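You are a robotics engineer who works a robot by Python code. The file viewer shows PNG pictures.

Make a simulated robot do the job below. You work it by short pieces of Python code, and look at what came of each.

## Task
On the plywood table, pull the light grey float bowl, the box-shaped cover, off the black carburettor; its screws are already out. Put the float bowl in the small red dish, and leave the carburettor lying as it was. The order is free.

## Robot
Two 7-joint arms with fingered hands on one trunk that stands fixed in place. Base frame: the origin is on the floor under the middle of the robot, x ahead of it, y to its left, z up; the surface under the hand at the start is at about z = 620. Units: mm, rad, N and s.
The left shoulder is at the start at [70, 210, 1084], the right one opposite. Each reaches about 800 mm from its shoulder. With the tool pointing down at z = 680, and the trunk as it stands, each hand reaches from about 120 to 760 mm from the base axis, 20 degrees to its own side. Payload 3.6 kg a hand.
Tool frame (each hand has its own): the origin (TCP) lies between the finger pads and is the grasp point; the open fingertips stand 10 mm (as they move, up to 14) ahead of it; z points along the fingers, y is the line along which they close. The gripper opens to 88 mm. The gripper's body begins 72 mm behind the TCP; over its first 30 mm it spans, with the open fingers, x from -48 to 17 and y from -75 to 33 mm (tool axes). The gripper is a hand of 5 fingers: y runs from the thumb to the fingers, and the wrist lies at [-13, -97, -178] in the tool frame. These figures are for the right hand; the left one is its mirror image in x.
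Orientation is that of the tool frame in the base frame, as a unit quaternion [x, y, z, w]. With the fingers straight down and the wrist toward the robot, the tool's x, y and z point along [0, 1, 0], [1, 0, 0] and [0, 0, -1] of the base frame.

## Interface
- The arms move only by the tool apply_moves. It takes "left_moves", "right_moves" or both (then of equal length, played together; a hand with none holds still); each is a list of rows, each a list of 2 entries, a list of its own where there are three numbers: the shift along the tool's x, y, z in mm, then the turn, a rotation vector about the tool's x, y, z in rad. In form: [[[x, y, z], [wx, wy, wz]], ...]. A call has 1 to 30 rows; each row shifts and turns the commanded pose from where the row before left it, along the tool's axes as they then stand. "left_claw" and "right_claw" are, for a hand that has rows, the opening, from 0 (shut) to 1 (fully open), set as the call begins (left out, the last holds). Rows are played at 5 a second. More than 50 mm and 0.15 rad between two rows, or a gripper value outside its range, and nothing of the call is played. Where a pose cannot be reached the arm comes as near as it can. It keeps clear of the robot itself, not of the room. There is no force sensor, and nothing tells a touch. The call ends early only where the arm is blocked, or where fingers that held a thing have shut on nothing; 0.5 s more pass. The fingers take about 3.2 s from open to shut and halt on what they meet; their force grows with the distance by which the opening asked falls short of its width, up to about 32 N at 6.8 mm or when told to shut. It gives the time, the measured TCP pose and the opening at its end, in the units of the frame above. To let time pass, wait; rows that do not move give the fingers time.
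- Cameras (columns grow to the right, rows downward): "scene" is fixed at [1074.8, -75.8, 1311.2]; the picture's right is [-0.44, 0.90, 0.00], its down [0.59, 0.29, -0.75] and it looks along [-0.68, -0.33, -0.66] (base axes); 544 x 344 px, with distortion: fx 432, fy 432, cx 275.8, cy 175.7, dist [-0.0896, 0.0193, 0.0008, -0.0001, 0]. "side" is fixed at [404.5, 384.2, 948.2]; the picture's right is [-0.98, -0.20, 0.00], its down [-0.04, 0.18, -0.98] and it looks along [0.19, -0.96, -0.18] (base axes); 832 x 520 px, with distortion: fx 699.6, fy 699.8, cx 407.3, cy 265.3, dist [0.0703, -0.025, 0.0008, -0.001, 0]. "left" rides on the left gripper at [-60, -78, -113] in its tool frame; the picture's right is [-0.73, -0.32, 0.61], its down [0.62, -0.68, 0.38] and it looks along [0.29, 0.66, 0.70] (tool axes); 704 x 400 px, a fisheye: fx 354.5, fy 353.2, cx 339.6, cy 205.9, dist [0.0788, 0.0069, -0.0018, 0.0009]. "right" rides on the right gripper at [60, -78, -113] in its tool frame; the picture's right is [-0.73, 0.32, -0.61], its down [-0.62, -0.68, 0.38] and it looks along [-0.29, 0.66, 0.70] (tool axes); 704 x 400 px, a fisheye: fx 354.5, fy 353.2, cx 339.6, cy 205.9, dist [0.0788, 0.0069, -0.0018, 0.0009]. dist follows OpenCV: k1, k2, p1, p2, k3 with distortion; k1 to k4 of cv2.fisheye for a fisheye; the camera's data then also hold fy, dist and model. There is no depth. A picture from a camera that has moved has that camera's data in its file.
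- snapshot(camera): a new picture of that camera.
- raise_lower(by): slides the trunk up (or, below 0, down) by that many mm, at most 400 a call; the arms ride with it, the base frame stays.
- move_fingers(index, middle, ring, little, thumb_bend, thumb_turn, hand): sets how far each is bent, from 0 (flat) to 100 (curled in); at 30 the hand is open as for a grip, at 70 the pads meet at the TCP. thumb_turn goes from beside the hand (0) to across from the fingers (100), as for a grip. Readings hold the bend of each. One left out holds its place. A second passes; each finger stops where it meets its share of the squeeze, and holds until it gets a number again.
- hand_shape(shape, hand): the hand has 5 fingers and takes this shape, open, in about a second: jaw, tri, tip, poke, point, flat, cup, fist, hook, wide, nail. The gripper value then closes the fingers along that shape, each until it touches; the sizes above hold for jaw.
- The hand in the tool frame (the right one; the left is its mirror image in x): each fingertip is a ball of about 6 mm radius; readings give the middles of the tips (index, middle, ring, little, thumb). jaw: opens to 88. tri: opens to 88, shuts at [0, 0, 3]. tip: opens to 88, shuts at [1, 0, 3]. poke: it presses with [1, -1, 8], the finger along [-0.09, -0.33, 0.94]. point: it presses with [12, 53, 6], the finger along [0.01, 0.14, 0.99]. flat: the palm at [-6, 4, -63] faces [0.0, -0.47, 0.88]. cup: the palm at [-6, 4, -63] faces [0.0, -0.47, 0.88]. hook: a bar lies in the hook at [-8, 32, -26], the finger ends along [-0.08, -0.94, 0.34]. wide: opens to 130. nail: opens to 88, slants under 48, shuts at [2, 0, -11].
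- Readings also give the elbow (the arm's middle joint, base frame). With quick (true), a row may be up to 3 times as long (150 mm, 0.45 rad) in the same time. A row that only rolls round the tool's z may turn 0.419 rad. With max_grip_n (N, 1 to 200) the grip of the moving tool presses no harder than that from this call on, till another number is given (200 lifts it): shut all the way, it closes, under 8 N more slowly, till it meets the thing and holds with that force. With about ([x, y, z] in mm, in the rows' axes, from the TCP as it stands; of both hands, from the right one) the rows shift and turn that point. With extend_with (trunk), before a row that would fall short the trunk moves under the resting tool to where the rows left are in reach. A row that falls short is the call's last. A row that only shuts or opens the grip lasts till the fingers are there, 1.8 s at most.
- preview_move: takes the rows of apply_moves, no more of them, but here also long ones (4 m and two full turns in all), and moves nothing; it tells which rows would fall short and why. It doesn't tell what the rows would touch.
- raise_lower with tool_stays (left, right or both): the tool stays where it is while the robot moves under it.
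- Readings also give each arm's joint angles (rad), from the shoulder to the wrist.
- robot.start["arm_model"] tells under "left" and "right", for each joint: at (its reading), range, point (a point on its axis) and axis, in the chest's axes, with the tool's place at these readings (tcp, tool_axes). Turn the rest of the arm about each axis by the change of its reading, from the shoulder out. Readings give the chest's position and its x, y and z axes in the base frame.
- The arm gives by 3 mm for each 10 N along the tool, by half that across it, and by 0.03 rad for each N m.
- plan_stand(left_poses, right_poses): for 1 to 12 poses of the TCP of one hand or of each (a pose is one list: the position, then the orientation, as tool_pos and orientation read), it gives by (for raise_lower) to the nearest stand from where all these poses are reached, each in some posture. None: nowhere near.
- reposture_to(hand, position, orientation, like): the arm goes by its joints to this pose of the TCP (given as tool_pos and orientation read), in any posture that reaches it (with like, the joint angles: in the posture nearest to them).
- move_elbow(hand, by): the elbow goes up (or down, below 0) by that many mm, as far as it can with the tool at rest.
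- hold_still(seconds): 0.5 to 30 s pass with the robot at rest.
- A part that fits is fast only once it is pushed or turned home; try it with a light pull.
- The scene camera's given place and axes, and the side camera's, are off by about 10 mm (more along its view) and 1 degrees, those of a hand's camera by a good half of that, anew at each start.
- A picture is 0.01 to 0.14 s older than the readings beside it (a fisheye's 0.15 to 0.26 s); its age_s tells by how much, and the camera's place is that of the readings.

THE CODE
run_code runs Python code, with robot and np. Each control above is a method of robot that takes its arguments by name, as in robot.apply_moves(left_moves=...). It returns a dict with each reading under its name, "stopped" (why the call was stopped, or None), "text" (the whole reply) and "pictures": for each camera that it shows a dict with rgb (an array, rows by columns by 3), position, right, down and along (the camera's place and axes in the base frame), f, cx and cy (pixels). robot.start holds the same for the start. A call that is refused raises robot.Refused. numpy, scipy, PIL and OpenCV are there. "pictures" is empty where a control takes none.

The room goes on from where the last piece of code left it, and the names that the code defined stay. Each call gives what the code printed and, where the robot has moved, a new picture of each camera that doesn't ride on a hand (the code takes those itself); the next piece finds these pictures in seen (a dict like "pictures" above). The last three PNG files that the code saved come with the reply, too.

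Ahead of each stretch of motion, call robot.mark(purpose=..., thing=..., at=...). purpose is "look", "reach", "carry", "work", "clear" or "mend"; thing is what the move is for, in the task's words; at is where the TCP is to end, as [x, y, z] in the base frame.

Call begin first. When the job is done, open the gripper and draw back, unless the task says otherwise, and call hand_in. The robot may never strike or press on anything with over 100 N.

Request:
begin()

```text
The code runs in /workdir/runs/start0.
time: 0.0
left_tool_pos: [485.8, -84.3, 947.7]
left_orientation: [0.707, 0.707, 0.0, -0.001]
left_width: 87.8
left_shape: jaw
left_bend: [30.0, 30.0, 30.0, 30.0, 30.0, 97.0]
left_fingertips: [[-4.7, 48.5, 2.2], [8.2, 50.8, 3.5], [23.0, 50.0, -0.5], [36.5, 48.7, -16.0], [-0.5, -49.5, 0.6]]
left_joint angles: [1.904, 0.115, -1.768, 1.765, 1.216, -1.412, 1.709]
left_elbow: [363.9, 217.7, 1181.2]
right_tool_pos: [388.5, -416.2, 925.4]
right_orientation: [0.707, 0.707, 0.0, -0.001]
right_width: 87.9
right_shape: jaw
right_bend: [30.0, 30.0, 30.0, 30.0, 30.0, 97.0]
right_fingertips: [[5.0, 48.5, 1.6], [-8.9, 49.6, 3.3], [-23.0, 49.6, -0.2], [-36.0, 47.8, -16.6], [0.3, -50.6, 0.6]]
right_joint angles: [-0.031, 2.546, -0.641, 2.257, 1.012, 0.028, 1.285]
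right_elbow: [99.9, -396.2, 1327.3]
trunk travel left (down, up): [-619.0, 321.0]
chest position: [2.0, -1.9, 1083.8]
chest axes: [[1.0, 0.0002, -0.0023], [-0.0002, 1.0, 0.0015], [0.0023, -0.0015, 1.0]]
at 0 s; pictures: scene, side
```

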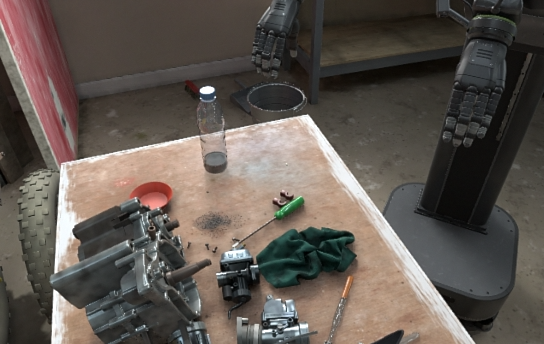

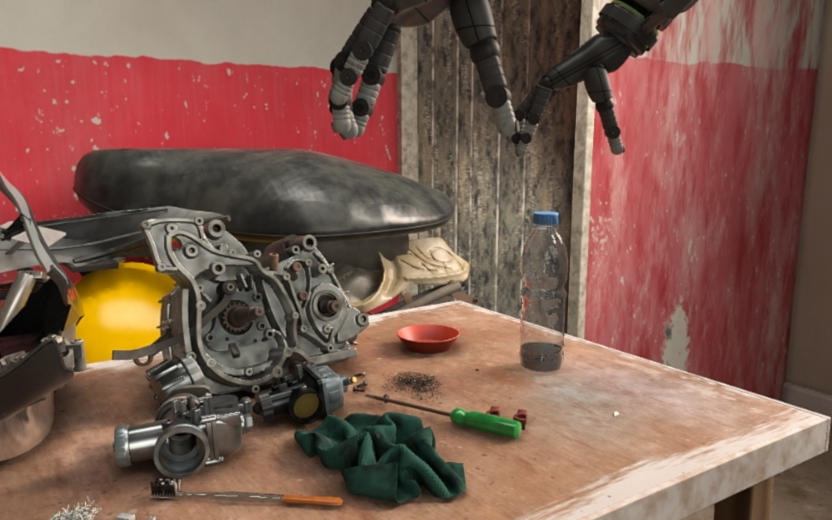

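```python
from PIL import Image
import cv2
print(robot.start.keys())
P={}
for c in ['scene','side','left','right']:
    r=robot.snapshot(camera=c)
    P[c]=r['pictures'][c]
    print(c,{k:v for k,v in P[c].items() if k!='rgb'})
def crop(p,box,s,name):
    im=Image.fromarray(p['rgb']).crop(box)
    im=im.resize((im.width*s,im.height*s),Image.BICUBIC); im.save(name)
crop(P['scene'],(180,210,320,340),7,'a.png')
crop(P['side'],(230,330,400,450),6,'b.png')
im=Image.fromarray(np.vstack([P['left']['rgb'],P['right']['rgb']])); im=im.resize((im.width*3//2,im.height*3//2),Image.BICUBIC); im.save('c.png')
print(robot.start['arm_model'])
```

```text
dict_keys(['stopped', 'text', 'time', 'left_tool_pos', 'left_orientation', 'left_width', 'left_shape', 'left_bend', 'left_fingertips', 'left_joint angles', 'left_elbow', 'right_tool_pos', 'right_orientation', 'right_width', 'right_shape', 'right_bend', 'right_fingertips', 'right_joint angles', 'right_elbow', 'trunk travel left (down, up)', 'chest position', 'chest axes', 'pictures', 'arm_model'])
scene {'position': array([1074.8,  -75.8, 1311.2]), 'right': array([-0.4378,  0.8991,  0.    ]), 'down': array([ 0.5916,  0.2881, -0.753 ]), 'along': array([-0.677 , -0.3297, -0.658 ]), 'f': 432.0, 'cx': 275.8, 'cy': 175.7, 'fy': 432.0, 'dist': array([-0.0896,  0.0193,  0.0008, -0.0001,  0.    ]), 'model': 'radial', 'age_s': 0.116}
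side {'position': array([404.5, 384.2, 948.2]), 'right': array([-0.9807, -0.1954,  0.    ]), 'down': array([-0.0352,  0.1765, -0.9837]), 'along': array([ 0.1922, -0.9647, -0.18  ]), 'f': 699.6, 'cx': 407.3, 'cy': 265.3, 'fy': 699.8, 'dist': array([ 0.0703, -0.025 ,  0.0008, -0.001 ,  0.    ]), 'model': 'radial', 'age_s': 0.106}
left {'position': array([ 410.7, -143.5, 1059.7]), 'right': array([-0.3229, -0.7255, -0.6079]), 'down': array([-0.6814,  0.624 , -0.3826]), 'along': array([ 0.6569,  0.2906, -0.6958]), 'f': 354.5, 'cx': 339.6, 'cy': 205.9, 'fy': 353.2, 'dist': array([ 0.0788,  0.0069, -0.0018,  0.0009]), 'model': 'fisheye', 'age_s': 0.22}
right {'position': array([ 312.1, -356.7, 1038.8]), 'right': array([ 0.3238, -0.7265,  0.6061]), 'down': array([-0.6811, -0.6236, -0.3836]), 'along': array([ 0.6567, -0.2886, -0.6967]), 'f': 354.5, 'cx': 339.6, 'cy': 205.9, 'fy': 353.2, 'dist': array([ 0.0788,  0.0069, -0.0018,  0.0009]), 'model': 'fisheye', 'age_s': 0.216}
{'left': {'at': [1.90433, 0.11537, -1.76784, 1.7647, 1.2158, -1.41197, 1.70955], 'range': [[-1.15192, 2.96706], [-0.40143, 2.56563], [-2.56563, 2.56563], [0.03491, 2.51327], [-2.86234, 2.86234], [-1.41372, 1.41372], [-3.00197, 3.00197]], 'point': [[67.5, 144.0, 0.1], [67.5, 211.9, 0.0], [153.8, 222.5, 30.1], [360.2, 219.0, 96.1], [386.8, 125.6, 85.4], [384.2, -68.1, 44.5], [417.5, -68.2, 0.6]], 'axis': [[0.0, -1.0, 0.0015], [-0.3295, 0.0014, 0.9442], [-0.9379, -0.1156, -0.3271], [0.3018, 0.1932, -0.9336], [0.0129, 0.9783, 0.2066], [-0.7889, 0.1369, -0.5991], [-0.6046, 0.0014, 0.7965]], 'slides': [False, False, False, False, False, False, False], 'tcp': [481.7, -81.0, -133.0], 'tool_axes': [[-0.0003, 1.0, -0.002], [1.0, 0.0003, 0.0035], [0.0035, -0.002, -1.0]]}, 'right': {'at': [-0.03054, 2.54556, -0.64054, 2.25671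, 1.01212, 0.02793, 1.28439], 'range': [[-1.15192, 2.96706], [-0.40143, 2.56563], [-2.56563, 2.56563], [0.03491, 2.51327], [-2.86234, 2.86234], [-1.41372, 1.41372], [-3.00197, 3.00197]], 'point': [[67.5, -140.8, 0.5], [67.5, -208.7, 0.6], [69.7, -260.2, 76.8], [97.8, -394.9, 244.2], [168.6, -419.3, 181.7], [287.0, -424.9, 23.0], [320.3, -425.0, -20.8]], 'axis': [[0.0, -1.0, 0.0015], [-0.9996, 0.0, 0.0283], [0.0234, -0.5601, 0.8281], [0.6102, 0.6642, 0.4319], [0.5979, -0.0284, -0.801], [0.7642, -0.2813, 0.5804], [0.6045, -0.0016, -0.7966]], 'slides': [False, False, False, False, False, False, False], 'tcp': [384.5, -412.7, -154.5], 'tool_axes': [[0.0, 1.0, -0.002], [1.0, 0.0, 0.0033], [0.0033, -0.002, -1.0]]}}
at 0 s; pictures: a.png, b.png, c.png
```

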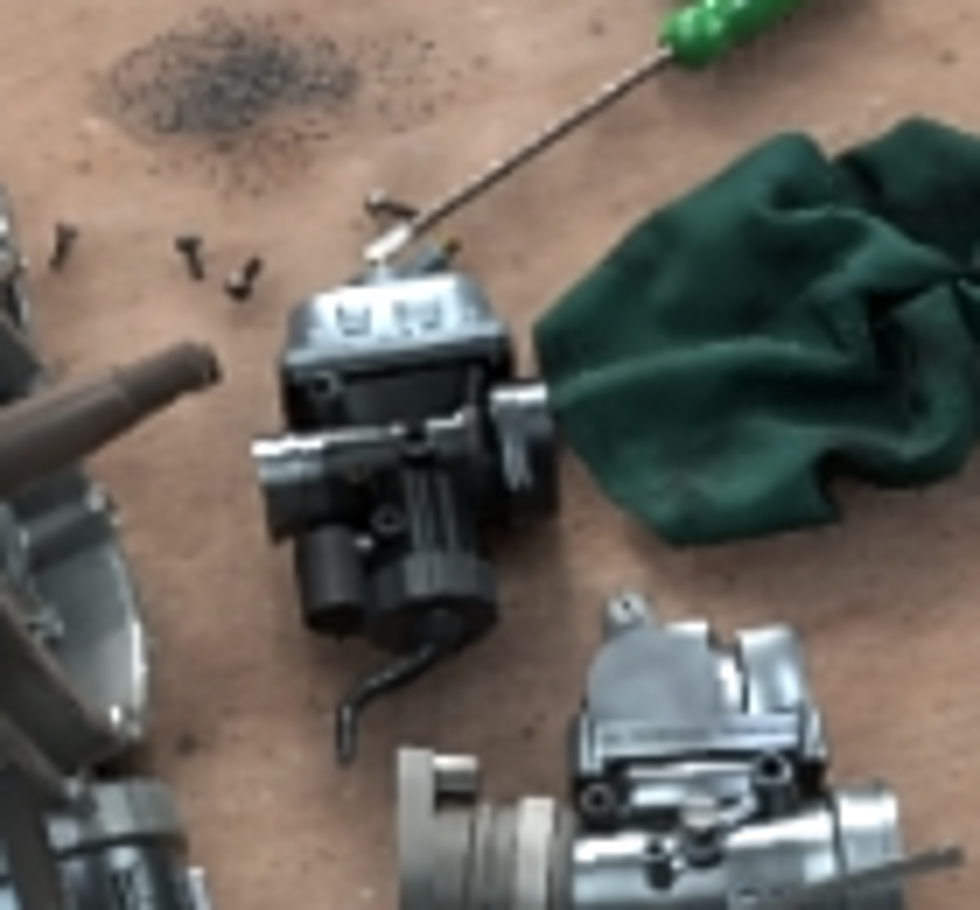

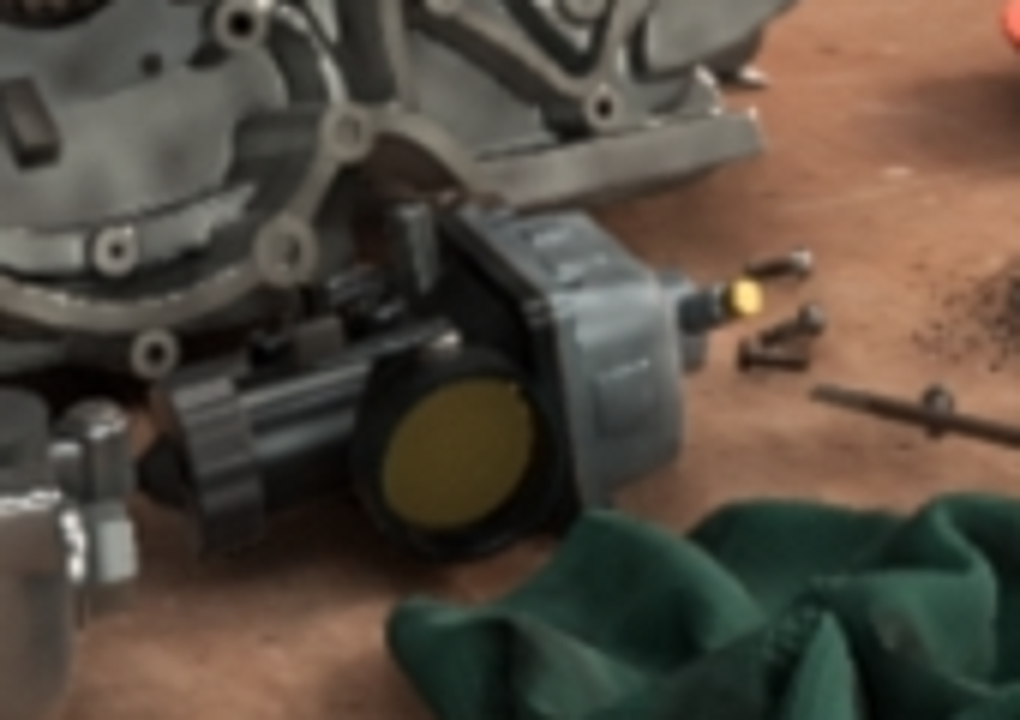

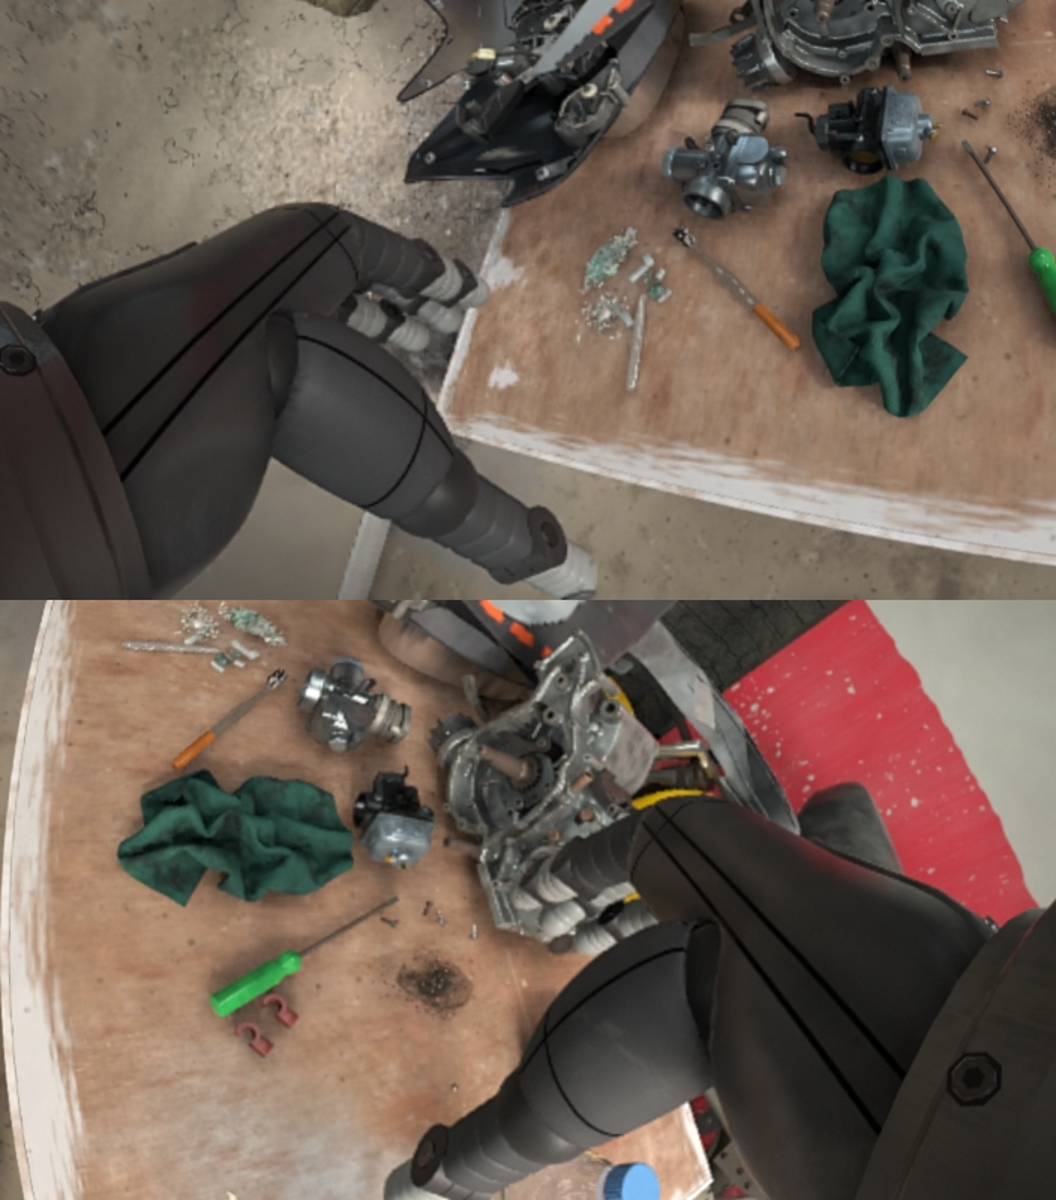

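```python
from PIL import ImageDraw
from scipy.spatial.transform import Rotation as Rot
from scipy.optimize import least_squares
def K(p): return np.array([[p['f'],0,p['cx']],[0,p['fy'],p['cy']],[0,0,1.]])
def Rc(p): return np.array([p['right'],p['down'],p['along']]).T
def ray(p,uv):
    a=np.array(uv,float).reshape(1,1,2)
    if p['model']=='fisheye': n=cv2.fisheye.undistortPoints(a,K(p),np.array(p['dist'],float))
    else: n=cv2.undistortPoints(a,K(p),np.array(p['dist'],float))
    d=Rc(p)@np.array([n[0,0,0],n[0,0,1],1]); return np.array(p['position'],float),d/np.linalg.norm(d)
def proj(p,X):
    X=np.atleast_2d(np.array(X,float)); c=(X-p['position'])@Rc(p)
    if p['model']=='fisheye': u,_=cv2.fisheye.projectPoints(c.reshape(-1,1,3),np.zeros(3),np.zeros(3),K(p),np.array(p['dist'],float))
    else: u,_=cv2.projectPoints(c.reshape(-1,1,3),np.zeros(3),np.zeros(3),K(p),np.array(p['dist'],float))
    return u.reshape(-1,2)
def onz(p,uv,z):
    o,d=ray(p,uv); return o+d*(z-o[2])/d[2]
def tri(obs):
    A=np.zeros((3,3));b=np.zeros(3);rs=[]
    for p,uv in obs:
        o,d=ray(p,uv);M=np.eye(3)-np.outer(d,d);A+=M;b+=M@o;rs.append((o,M))
    X=np.linalg.solve(A,b)
    return X.round(1),[round(float(np.linalg.norm(M@(X-o))),1) for o,M in rs]
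def gcrop(p,box,s,name=None,step=10,gamma=1.0,pts=None,lines=None):
    a=p['rgb']
    if gamma!=1: a=(255*(a/255.)**gamma).astype(np.uint8)
    im=Image.fromarray(a).crop(box)
    im=im.resize((im.width*s,im.height*s),Image.BICUBIC)
    d=ImageDraw.Draw(im)
    for x in range((box[0]+step-1)//step*step,box[2],step):
        X=(x-box[0]+.5)*s; d.line([(X,0),(X,8)],fill='yellow'); d.text((X+2,8),str(x),fill='yellow')
        for y in range((box[1]+step-1)//step*step,box[3],step):
            Y=(y-box[1]+.5)*s; d.ellipse([X-1,Y-1,X+1,Y+1],fill='yellow')
    for y in range((box[1]+step-1)//step*step,box[3],step):
        Y=(y-box[1]+.5)*s; d.line([(0,Y),(8,Y)],fill='yellow'); d.text((10,Y-5),str(y),fill='yellow')
    f=lambda u:((u[0]-box[0]+.5)*s,(u[1]-box[1]+.5)*s)
    if pts is not None:
        for i,u in enumerate(proj(p,pts)):
            X,Y=f(u); d.ellipse([X-3,Y-3,X+3,Y+3],outline='red'); d.text((X+4,Y),str(i),fill='red')
    if lines is not None:
        for L in lines:
            d.line([f(u) for u in proj(p,L)],fill='cyan')
    if name: im.save(name)
    return im
gcrop(P['left'],(520,30,680,140),7,'a.png',gamma=.7)
gcrop(P['right'],(210,100,330,230),8,'b.png',gamma=.7)
gcrop(P['side'],(240,340,400,440),7,'c.png',gamma=.7)
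```

```text
at 0 s; pictures: a.png, b.png, c.png
```

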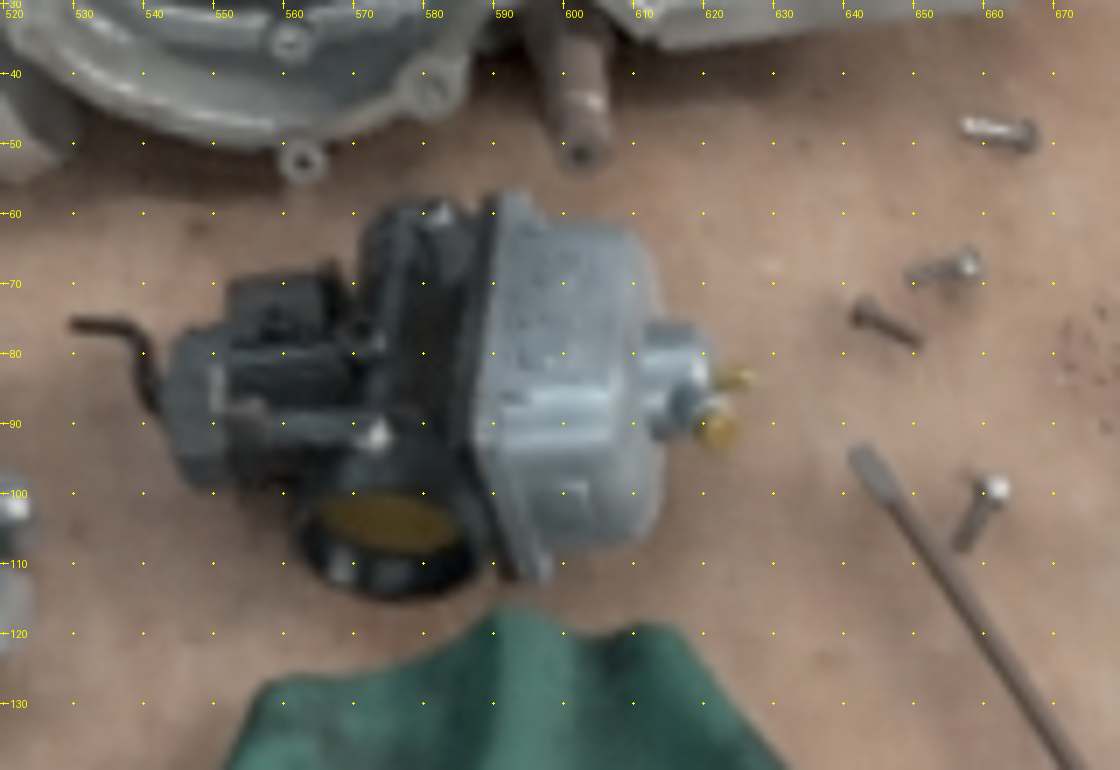

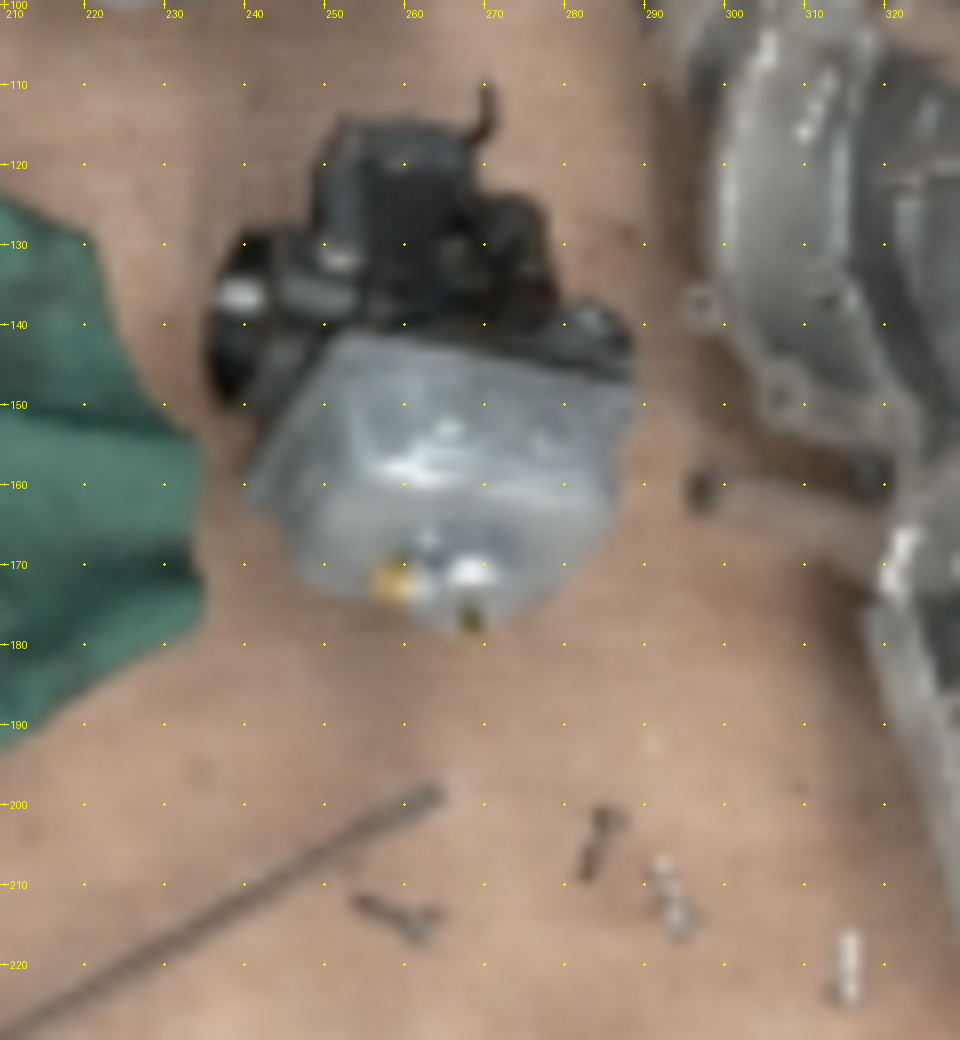

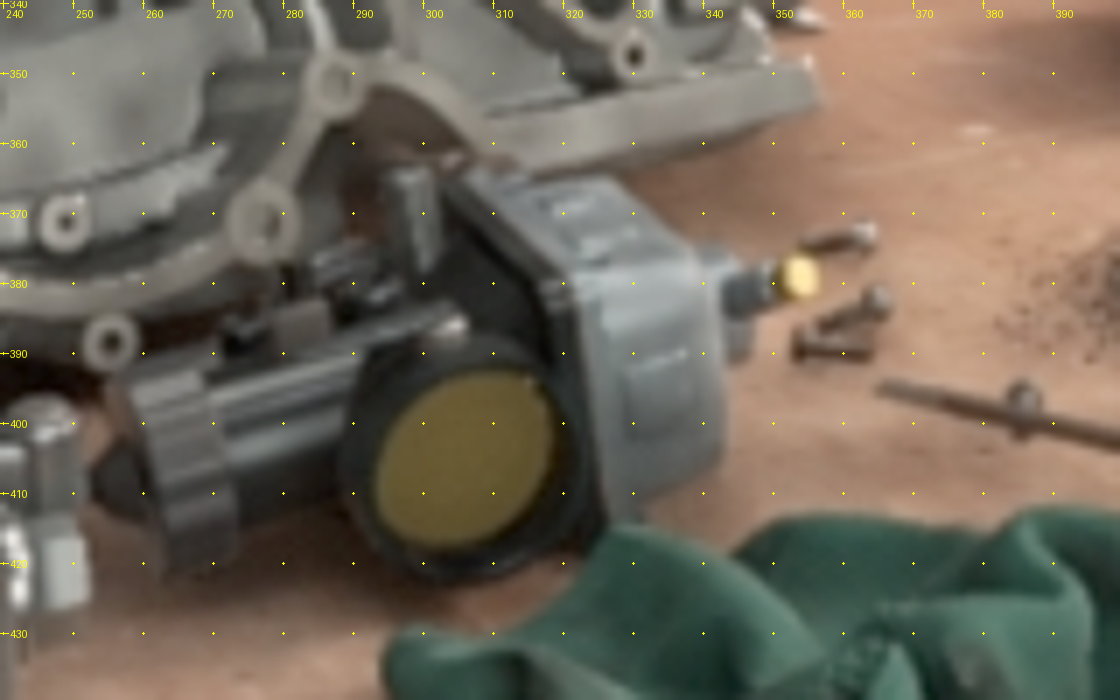

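```python
gcrop(P['scene'],(170,180,370,344),6,'a.png',gamma=.8)
gcrop(P['side'],(380,190,600,460),4,'b.png',gamma=.8,step=20)
gcrop(P['scene'],(110,70,260,230),6,'c.png',gamma=.8)
```

```text
at 0 s; pictures: a.png, b.png, c.png
```

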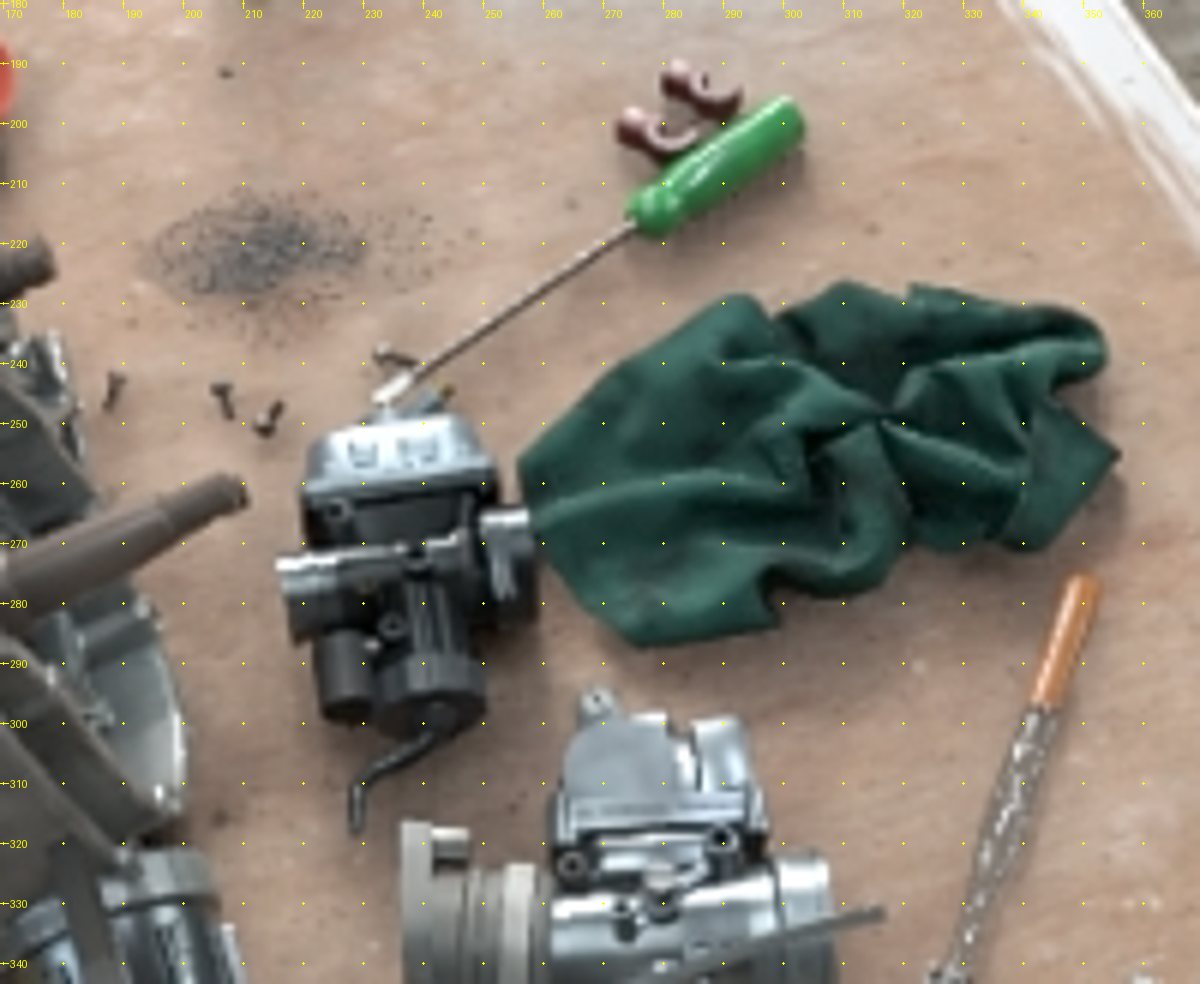

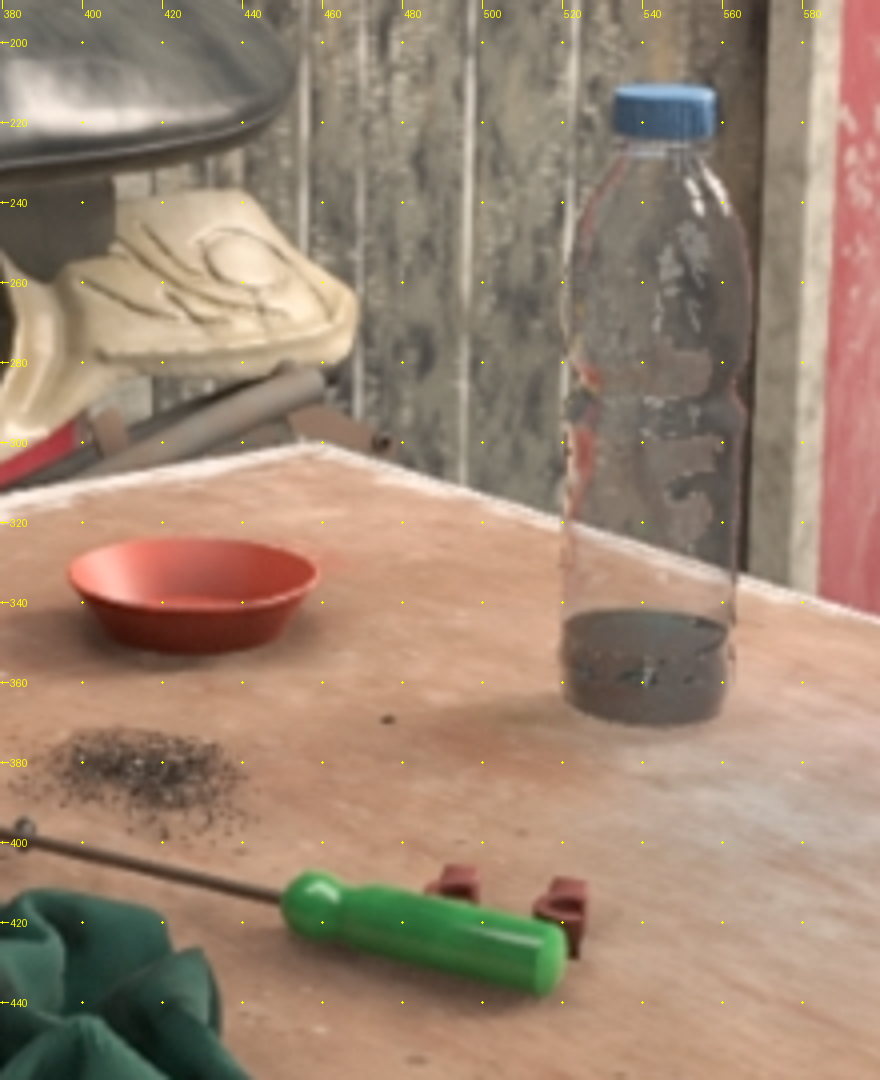

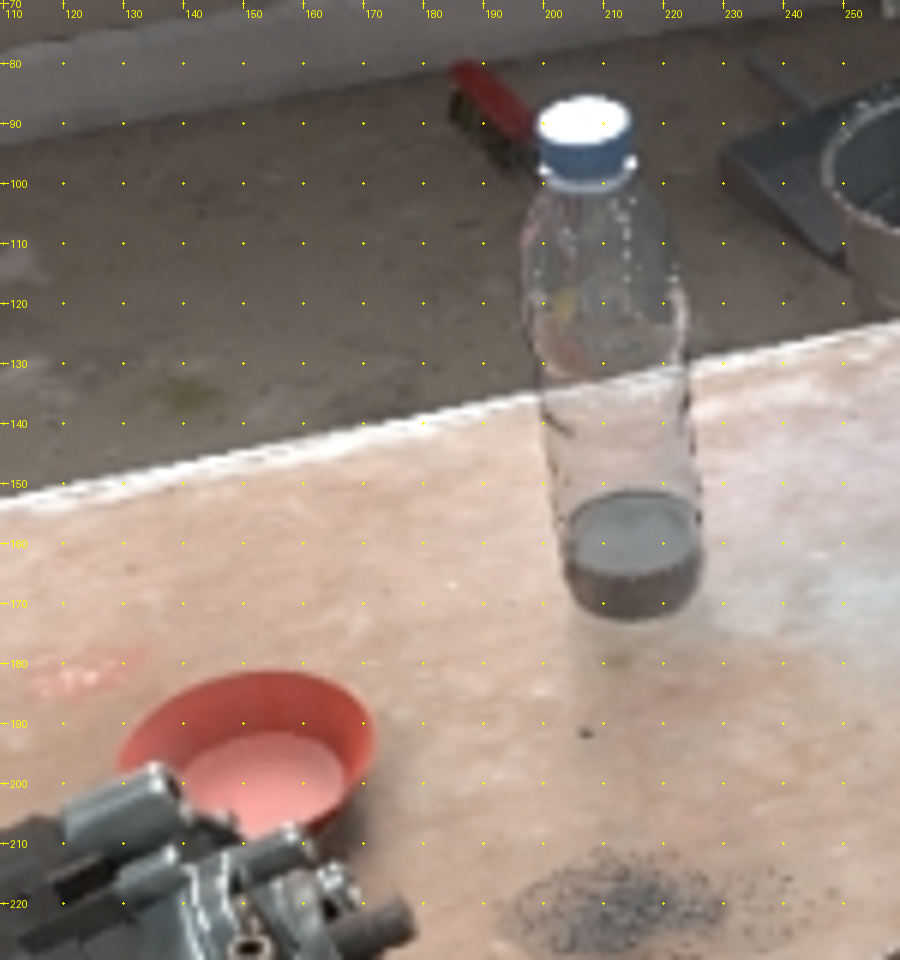

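```python
gcrop(P['right'],(100,30,340,320),4,'a.png',gamma=.8,step=20)
gcrop(P['left'],(420,0,704,290),4,'b.png',gamma=.8,step=20)
gcrop(P['side'],(100,190,400,520),4,'c.png',gamma=.8,step=20)
```

```text
at 0 s; pictures: a.png, b.png, c.png
```

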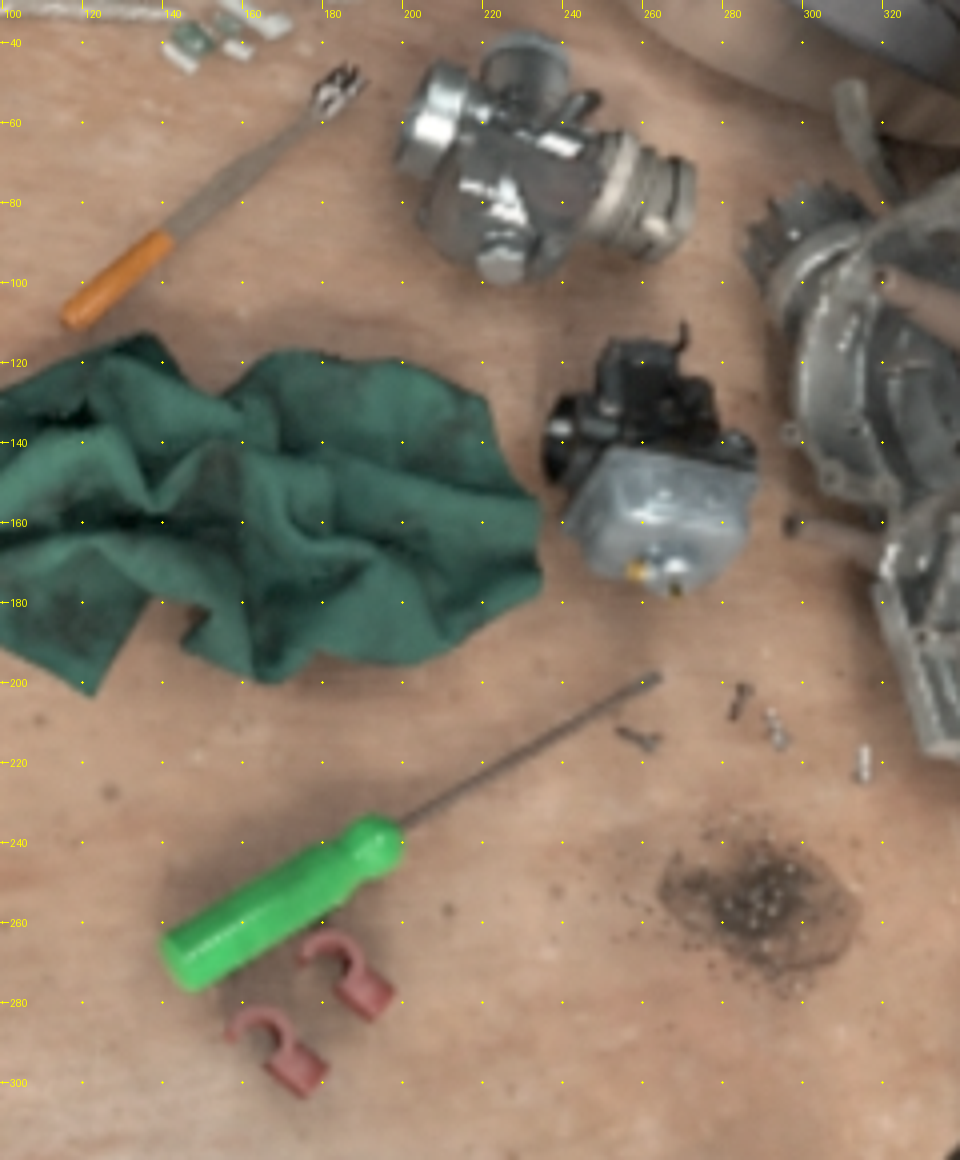

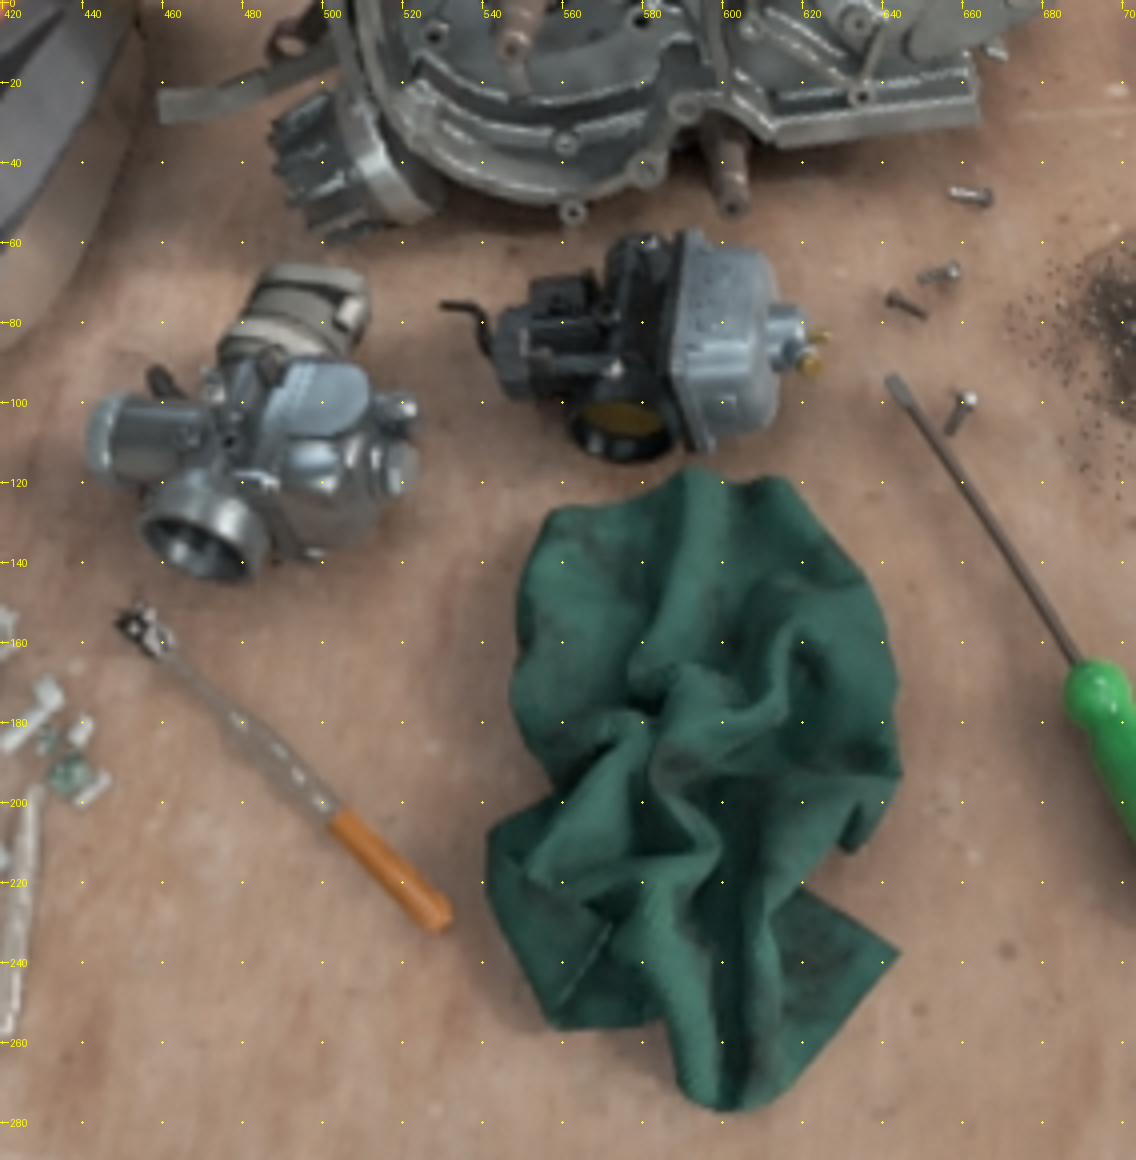

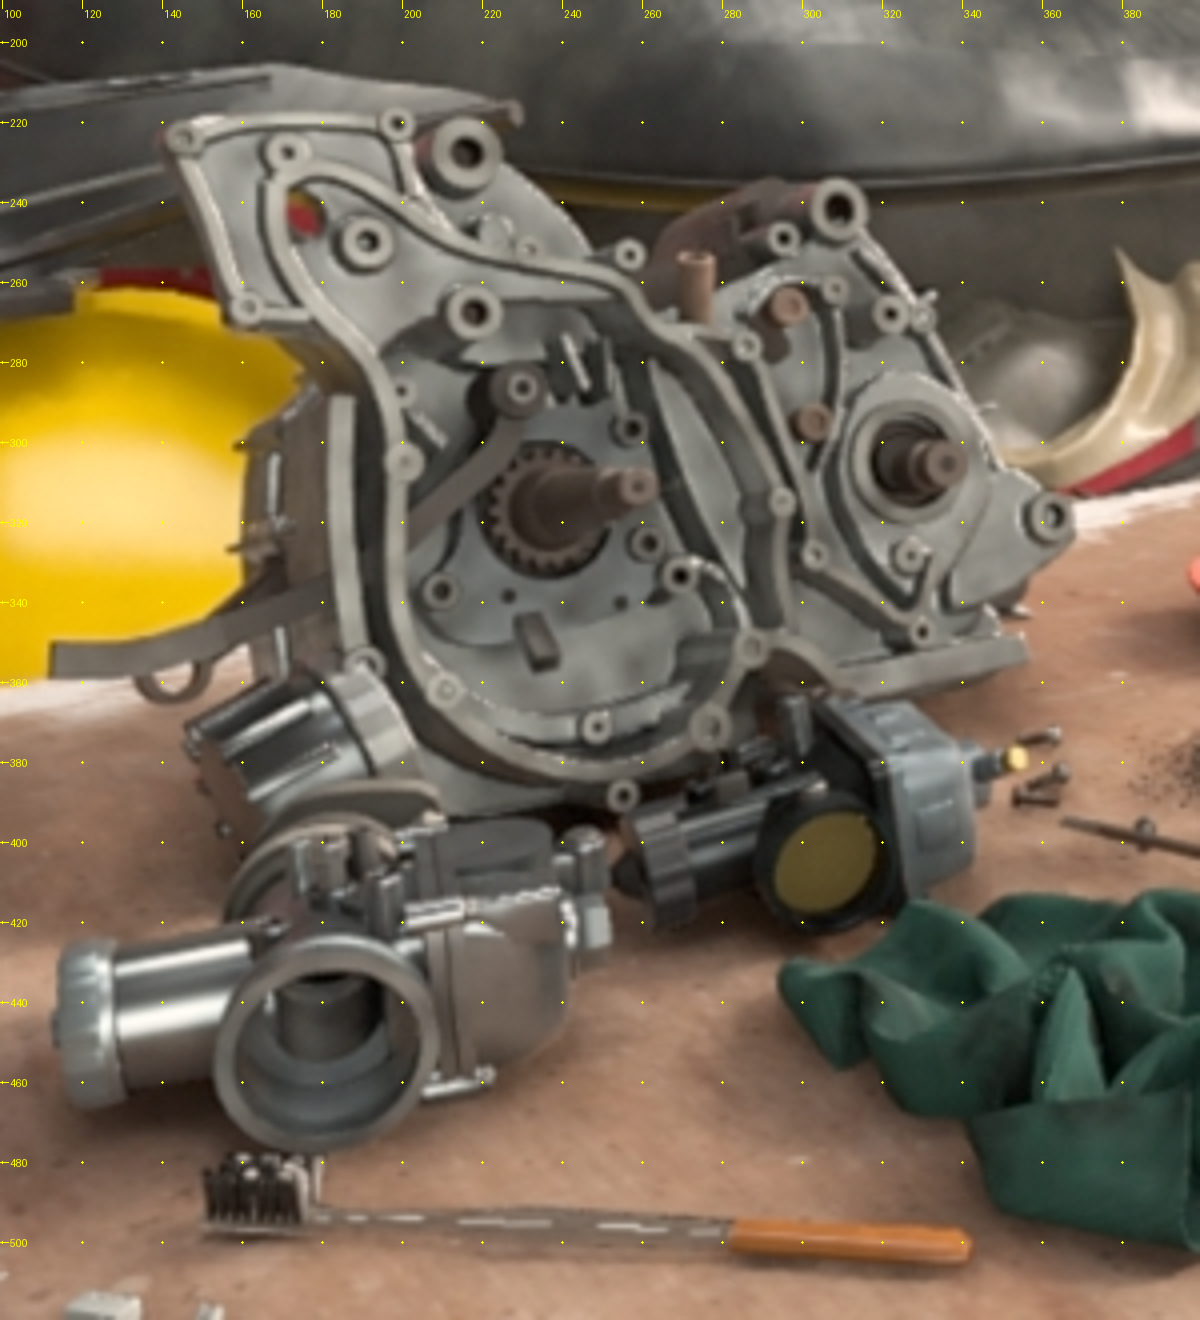

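```python
OBS={
'sdtip':dict(scene=(232.5,246),side=(365,395),left=(642,94),right=(264.5,198.5)),
'sdj':dict(scene=(275,217),side=(450.5,414.5),left=(689,165.5),right=(199.5,236)),
'or1':dict(scene=(350,275.5),side=(342,501),left=(530.5,230.5),right=(116.5,110)),
'or2':dict(scene=(343.5,297.5),side=(282,498.5),left=(503.5,204),right=(141,89)),
'A':dict(scene=(189,242.5),side=(363,373),left=(666,49),right=(315.5,224)),
'B':dict(scene=(206.5,244),side=(364.5,382.5),left=(657.5,67.5),right=(294.5,215)),
'C':dict(scene=(213.7,251),side=(354,389),left=(642.5,74.3),right=(285.3,201.7)),
'D':dict(scene=(233,238.5),side=(385.5,397.5),left=(661.5,99.5),right=(262.5,215)),
'brass':dict(scene=(244,244.7),side=(353.5,379),left=(622,90.7),right=(258.5,172)),
'cap':dict(scene=(206.7,89.3),side=(545.5,212.5)),
'spot':dict(scene=(207,191.7),side=(476.5,369.3),right=(303,324.7)),
'cable':dict(scene=(229,318),left=(530,75.7),right=(270.5,110)),
'boss':dict(side=(255.3,388.3),left=(562.7,52.5),right=(297,137.3)),
'shaft':dict(scene=(209.5,261.5),side=(258.5,311),left=(547.3,11.5),right=(319.5,98.5)),
'shaft2':dict(left=(602.5,51.3),right=(297,160.7)),
'cloth':dict(left=(644.5,237.5),right=(122.5,203.5),scene=(321,227)),
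}
for k,o in OBS.items(): print(k,tri([(P[c],uv) for c,uv in o.items()]))
def adj(p,x):
    q=dict(p);R=Rot.from_rotvec(x[3:]).as_matrix()@Rc(p)
    q['position']=np.array(p['position'])+x[:3];q['right'],q['down'],q['along']=R.T;return q
cams=['scene','side','left','right'];sig={'scene':(10,.0175),'side':(10,.0175),'left':(4,.008),'right':(4,.008)}
names=list(OBS)
def res(x):
    Q={c:adj(P[c],x[6*i:6*i+6]) for i,c in enumerate(cams)};X=x[24:].reshape(-1,3);r=[]
    for i,c in enumerate(cams): r+=list(x[6*i:6*i+3]/sig[c][0])+list(x[6*i+3:6*i+6]/sig[c][1])
    for k,Xk in zip(names,X):
        for c,uv in OBS[k].items(): r+=list((proj(Q[c],Xk)[0]-uv)/.6)
    return np.array(r)
x0=np.r_[np.zeros(24),np.concatenate([tri([(P[c],uv) for c,uv in OBS[k].items()])[0] for k in names])]
s=least_squares(res,x0,loss='soft_l1',x_scale='jac')
Q={c:adj(P[c],s.x[6*i:6*i+6]) for i,c in enumerate(cams)}
np.set_printoptions(suppress=True,precision=3)
print(s.x[:24].reshape(4,6))
for k,o in OBS.items(): print(k,tri([(Q[c],uv) for c,uv in o.items()]))
```

```text
sdtip (array([ 612.3, -407.2,  635.6]), [8.5, 3.1, 3.5, 9.1])
sdj (array([ 504. , -366.4,  636.7]), [9.8, 0.6, 5.1, 8.8])
or1 (array([ 574.1, -174.7,  626.9]), [11.7, 1.6, 4.7, 9.0])
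or2 (array([ 627. , -170. ,  626.8]), [12.5, 2.8, 4.3, 10.0])
A (array([ 638.7, -494.3,  631.1]), [8.0, 3.4, 3.8, 9.2])
B (array([ 627. , -459.1,  631.3]), [7.6, 3.3, 3.7, 8.8])
C (array([ 635.4, -436.9,  630.3]), [7.9, 2.8, 3.5, 8.5])
D (array([ 590.5, -419.2,  630.3]), [8.7, 1.7, 3.6, 8.3])
brass (array([ 618.9, -375.9,  665.4]), [9.3, 3.1, 3.7, 9.1])
cap (array([ 407. , -565.2,  847.6]), [2.0, 2.0])
spot (array([ 489.7, -545.2,  629.5]), [8.1, 3.3, 6.9])
cable (array([ 755.1, -331.4,  636.3]), [8.6, 3.3, 7.5])
boss (array([ 752.9, -399.5,  635.4]), [3.8, 3.3, 3.9])
shaft (array([ 730.3, -373.6,  741.8]), [8.1, 5.8, 1.2, 9.2])
shaft2 (array([ 696.6, -422.5,  647.8]), [1.3, 1.3])
cloth (array([ 480.1, -270.4,  625. ]), [5.7, 8.3, 10.8])
[[10.337 -8.278 -4.879 -0.005 -0.002  0.003]
 [ 2.305 -7.283 -8.525  0.006 -0.003  0.001]
 [-4.574  2.075  0.655 -0.001 -0.003 -0.001]
 [ 1.62   0.121  1.136  0.004  0.001  0.003]]
sdtip (array([ 619.1, -414.5,  624.1]), [0.7, 0.7, 0.3, 0.2])
sdj (array([ 508.7, -373. ,  624.6]), [0.2, 0.6, 0.2, 0.6])
or1 (array([ 578.6, -177.3,  618. ]), [0.4, 0.4, 0.3, 0.3])
or2 (array([ 632. , -172.5,  618.2]), [0.9, 0.6, 0.1, 0.9])
A (array([ 646.3, -503.7,  619. ]), [0.4, 0.4, 0.4, 0.5])
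B (array([ 634.3, -467.6,  619.4]), [0.5, 0.3, 0.3, 0.4])
C (array([ 642.7, -444.8,  618.8]), [0.5, 0.4, 0.2, 0.4])
D (array([ 596.9, -426.9,  618.4]), [0.3, 1.0, 0.8, 1.0])
brass (array([ 625.6, -382.5,  654.7]), [0.9, 0.9, 0.4, 0.3])
cap (array([ 409.5, -585.8,  833.9]), [0.3, 0.3])
spot (array([ 496.9, -556.5,  615.6]), [0.7, 0.6, 0.4])
cable (array([ 764.4, -335.9,  629. ]), [0.4, 0.8, 0.8])
boss (array([ 756. , -399.3,  629.4]), [0.3, 0.4, 0.6])
shaft (array([ 738.6, -379.8,  733.4]), [0.3, 0.3, 0.1, 0.3])
shaft2 (array([ 689.9, -418.1,  655.5]), [0.4, 0.4])
cloth (array([ 483.8, -274.7,  615.1]), [0.1, 0.6, 0.5])
at 0 s; pictures: none, as the robot has not moved
```

```python
def T(**o): return tri([(Q[c],uv) for c,uv in o.items()])
c1=T(side=(321.5,380),left=(588.5,92),right=(251,141.5),scene=(251,256.5));print('flange top near',c1)
c2=T(side=(307,364),left=(591.5,57),right=(288.5,147.5),scene=(220.5,261.5));print('flange top far',c2)
c3=T(left=(595.5,112),right=(240,161));print('flange bot near',c3)
print('inlet disc',T(side=(306,405),left=(575,103)))
print('cap tip',T(side=(254,408),left=(542,87),scene=(243,299)))
print('plug end',T(side=(346,382),left=(620,84),right=(268,173)))
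print('nipple',T(left=(626,83.5),right=(268,177)))
print('bowl bottom top near',T(side=(339,378),left=(609,89),right=(255,159),scene=(246,249.5)))
print('bowl bottom top far',T(side=(327,365.5),left=(609,63),right=(285,162),scene=(224,252.5)))
print('screw',T(side=(304,386),left=(573.5,91.7),right=(252,132)))
print('dish rim c',T(side=(428,333),scene=(150.5,195)))
for uv in [(397,333),(459,333),(428,324),(428,342)]: print(onz(Q['side'],uv,640))
for uv in [(129,197),(171.5,192),(154,181)]: print(onz(Q['scene'],uv,640))
print('table')
for uv in [(61,163),(309,115),(474,343),(400,241)]: print(onz(Q['scene'],uv,616))
for uv in [(460,301),(829,417),(560,519)]: print(onz(Q['side'],uv,616))
for uv in [(293,287),(700,375),(335,140)]: print(onz(Q['left'],uv,616))
print('silver',T(side=(180,450),left=(470,133),right=(203,60)),T(side=(114,445),left=(442,107),right=(231,42)),T(side=(251,420),left=(522,116),right=(225,96)))
print('engine',T(side=(287.5,351),left=(591,26.5)),T(side=(276.5,371),left=(581,42),right=(307,148.5)),T(side=(330,347),left=(635,23.5)),T(side=(355,352),left=(663,27),right=(332,217)),T(side=(335,305),scene=(177,223)))
```

```text
flange top near (array([ 652.3, -349.2,  664. ]), [0.7, 0.6, 2.2, 2.4])
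flange top far (array([ 687.8, -395.2,  665.9]), [1.4, 0.6, 0.9, 1.1])
flange bot near (array([ 647.6, -353. ,  619.5]), [0.4, 0.4])
inlet disc (array([ 668.2, -337.1,  638.2]), [0.4, 0.4])
cap tip (array([ 725.9, -328.9,  635.8]), [2.0, 1.1, 2.2])
plug end (array([ 639. , -394.2,  647.4]), [1.6, 0.4, 1.5])
nipple (array([ 632.2, -397.5,  650.7]), [0.2, 0.2])
bowl bottom top near (array([ 637.6, -369.6,  659.5]), [1.2, 1.7, 3.0, 1.2])
bowl bottom top far (array([ 664.7, -403.2,  662.3]), [0.8, 0.4, 0.2, 0.5])
screw (array([ 670.2, -339.2,  659.6]), [0.2, 0.3, 0.1])
dish rim c (array([ 581.4, -650.8,  637.1]), [0.1, 0.1])
[ 626.357 -632.101  640.   ]
[ 533.301 -649.425  640.   ]
[ 588.396 -691.292  640.   ]
[ 571.917 -594.518  640.   ]
[ 610.306 -688.492  640.   ]
[ 554.553 -611.265  640.   ]
[ 542.012 -671.111  640.   ]
table
[ 573.211 -957.521  616.   ]
[  94.569 -466.725  616.   ]
[620.614  62.817 616.   ]
[ 450.043 -111.46   616.   ]
[ 569.507 -954.553  616.   ]
[  86.788 -474.601  616.   ]
[ 389.115 -188.866  616.   ]
[749.536 194.919 616.   ]
[ 333.283 -226.943  616.   ]
[979.048 -10.315 616.   ]
silver (array([ 743.8, -201.8,  640. ]), [2.5, 2.4, 4.0]) (array([ 817.7, -202.6,  642.2]), [2.5, 3.1, 0.6]) (array([ 704.2, -271.3,  645.4]), [0.3, 0.7, 0.6])
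engine (array([ 727.8, -439. ,  666.1]), [0.1, 0.1]) (array([ 736.2, -421.8,  644.6]), [0.5, 0.5, 0.1]) (array([ 685.5, -483.7,  660. ]), [0.1, 0.1]) (array([ 659.5, -514.4,  644.3]), [0.7, 0.8, 1.5]) (array([ 679.5, -491. ,  716.1]), [0.1, 0.1])
at 0 s; pictures: none, as the robot has not moved
```

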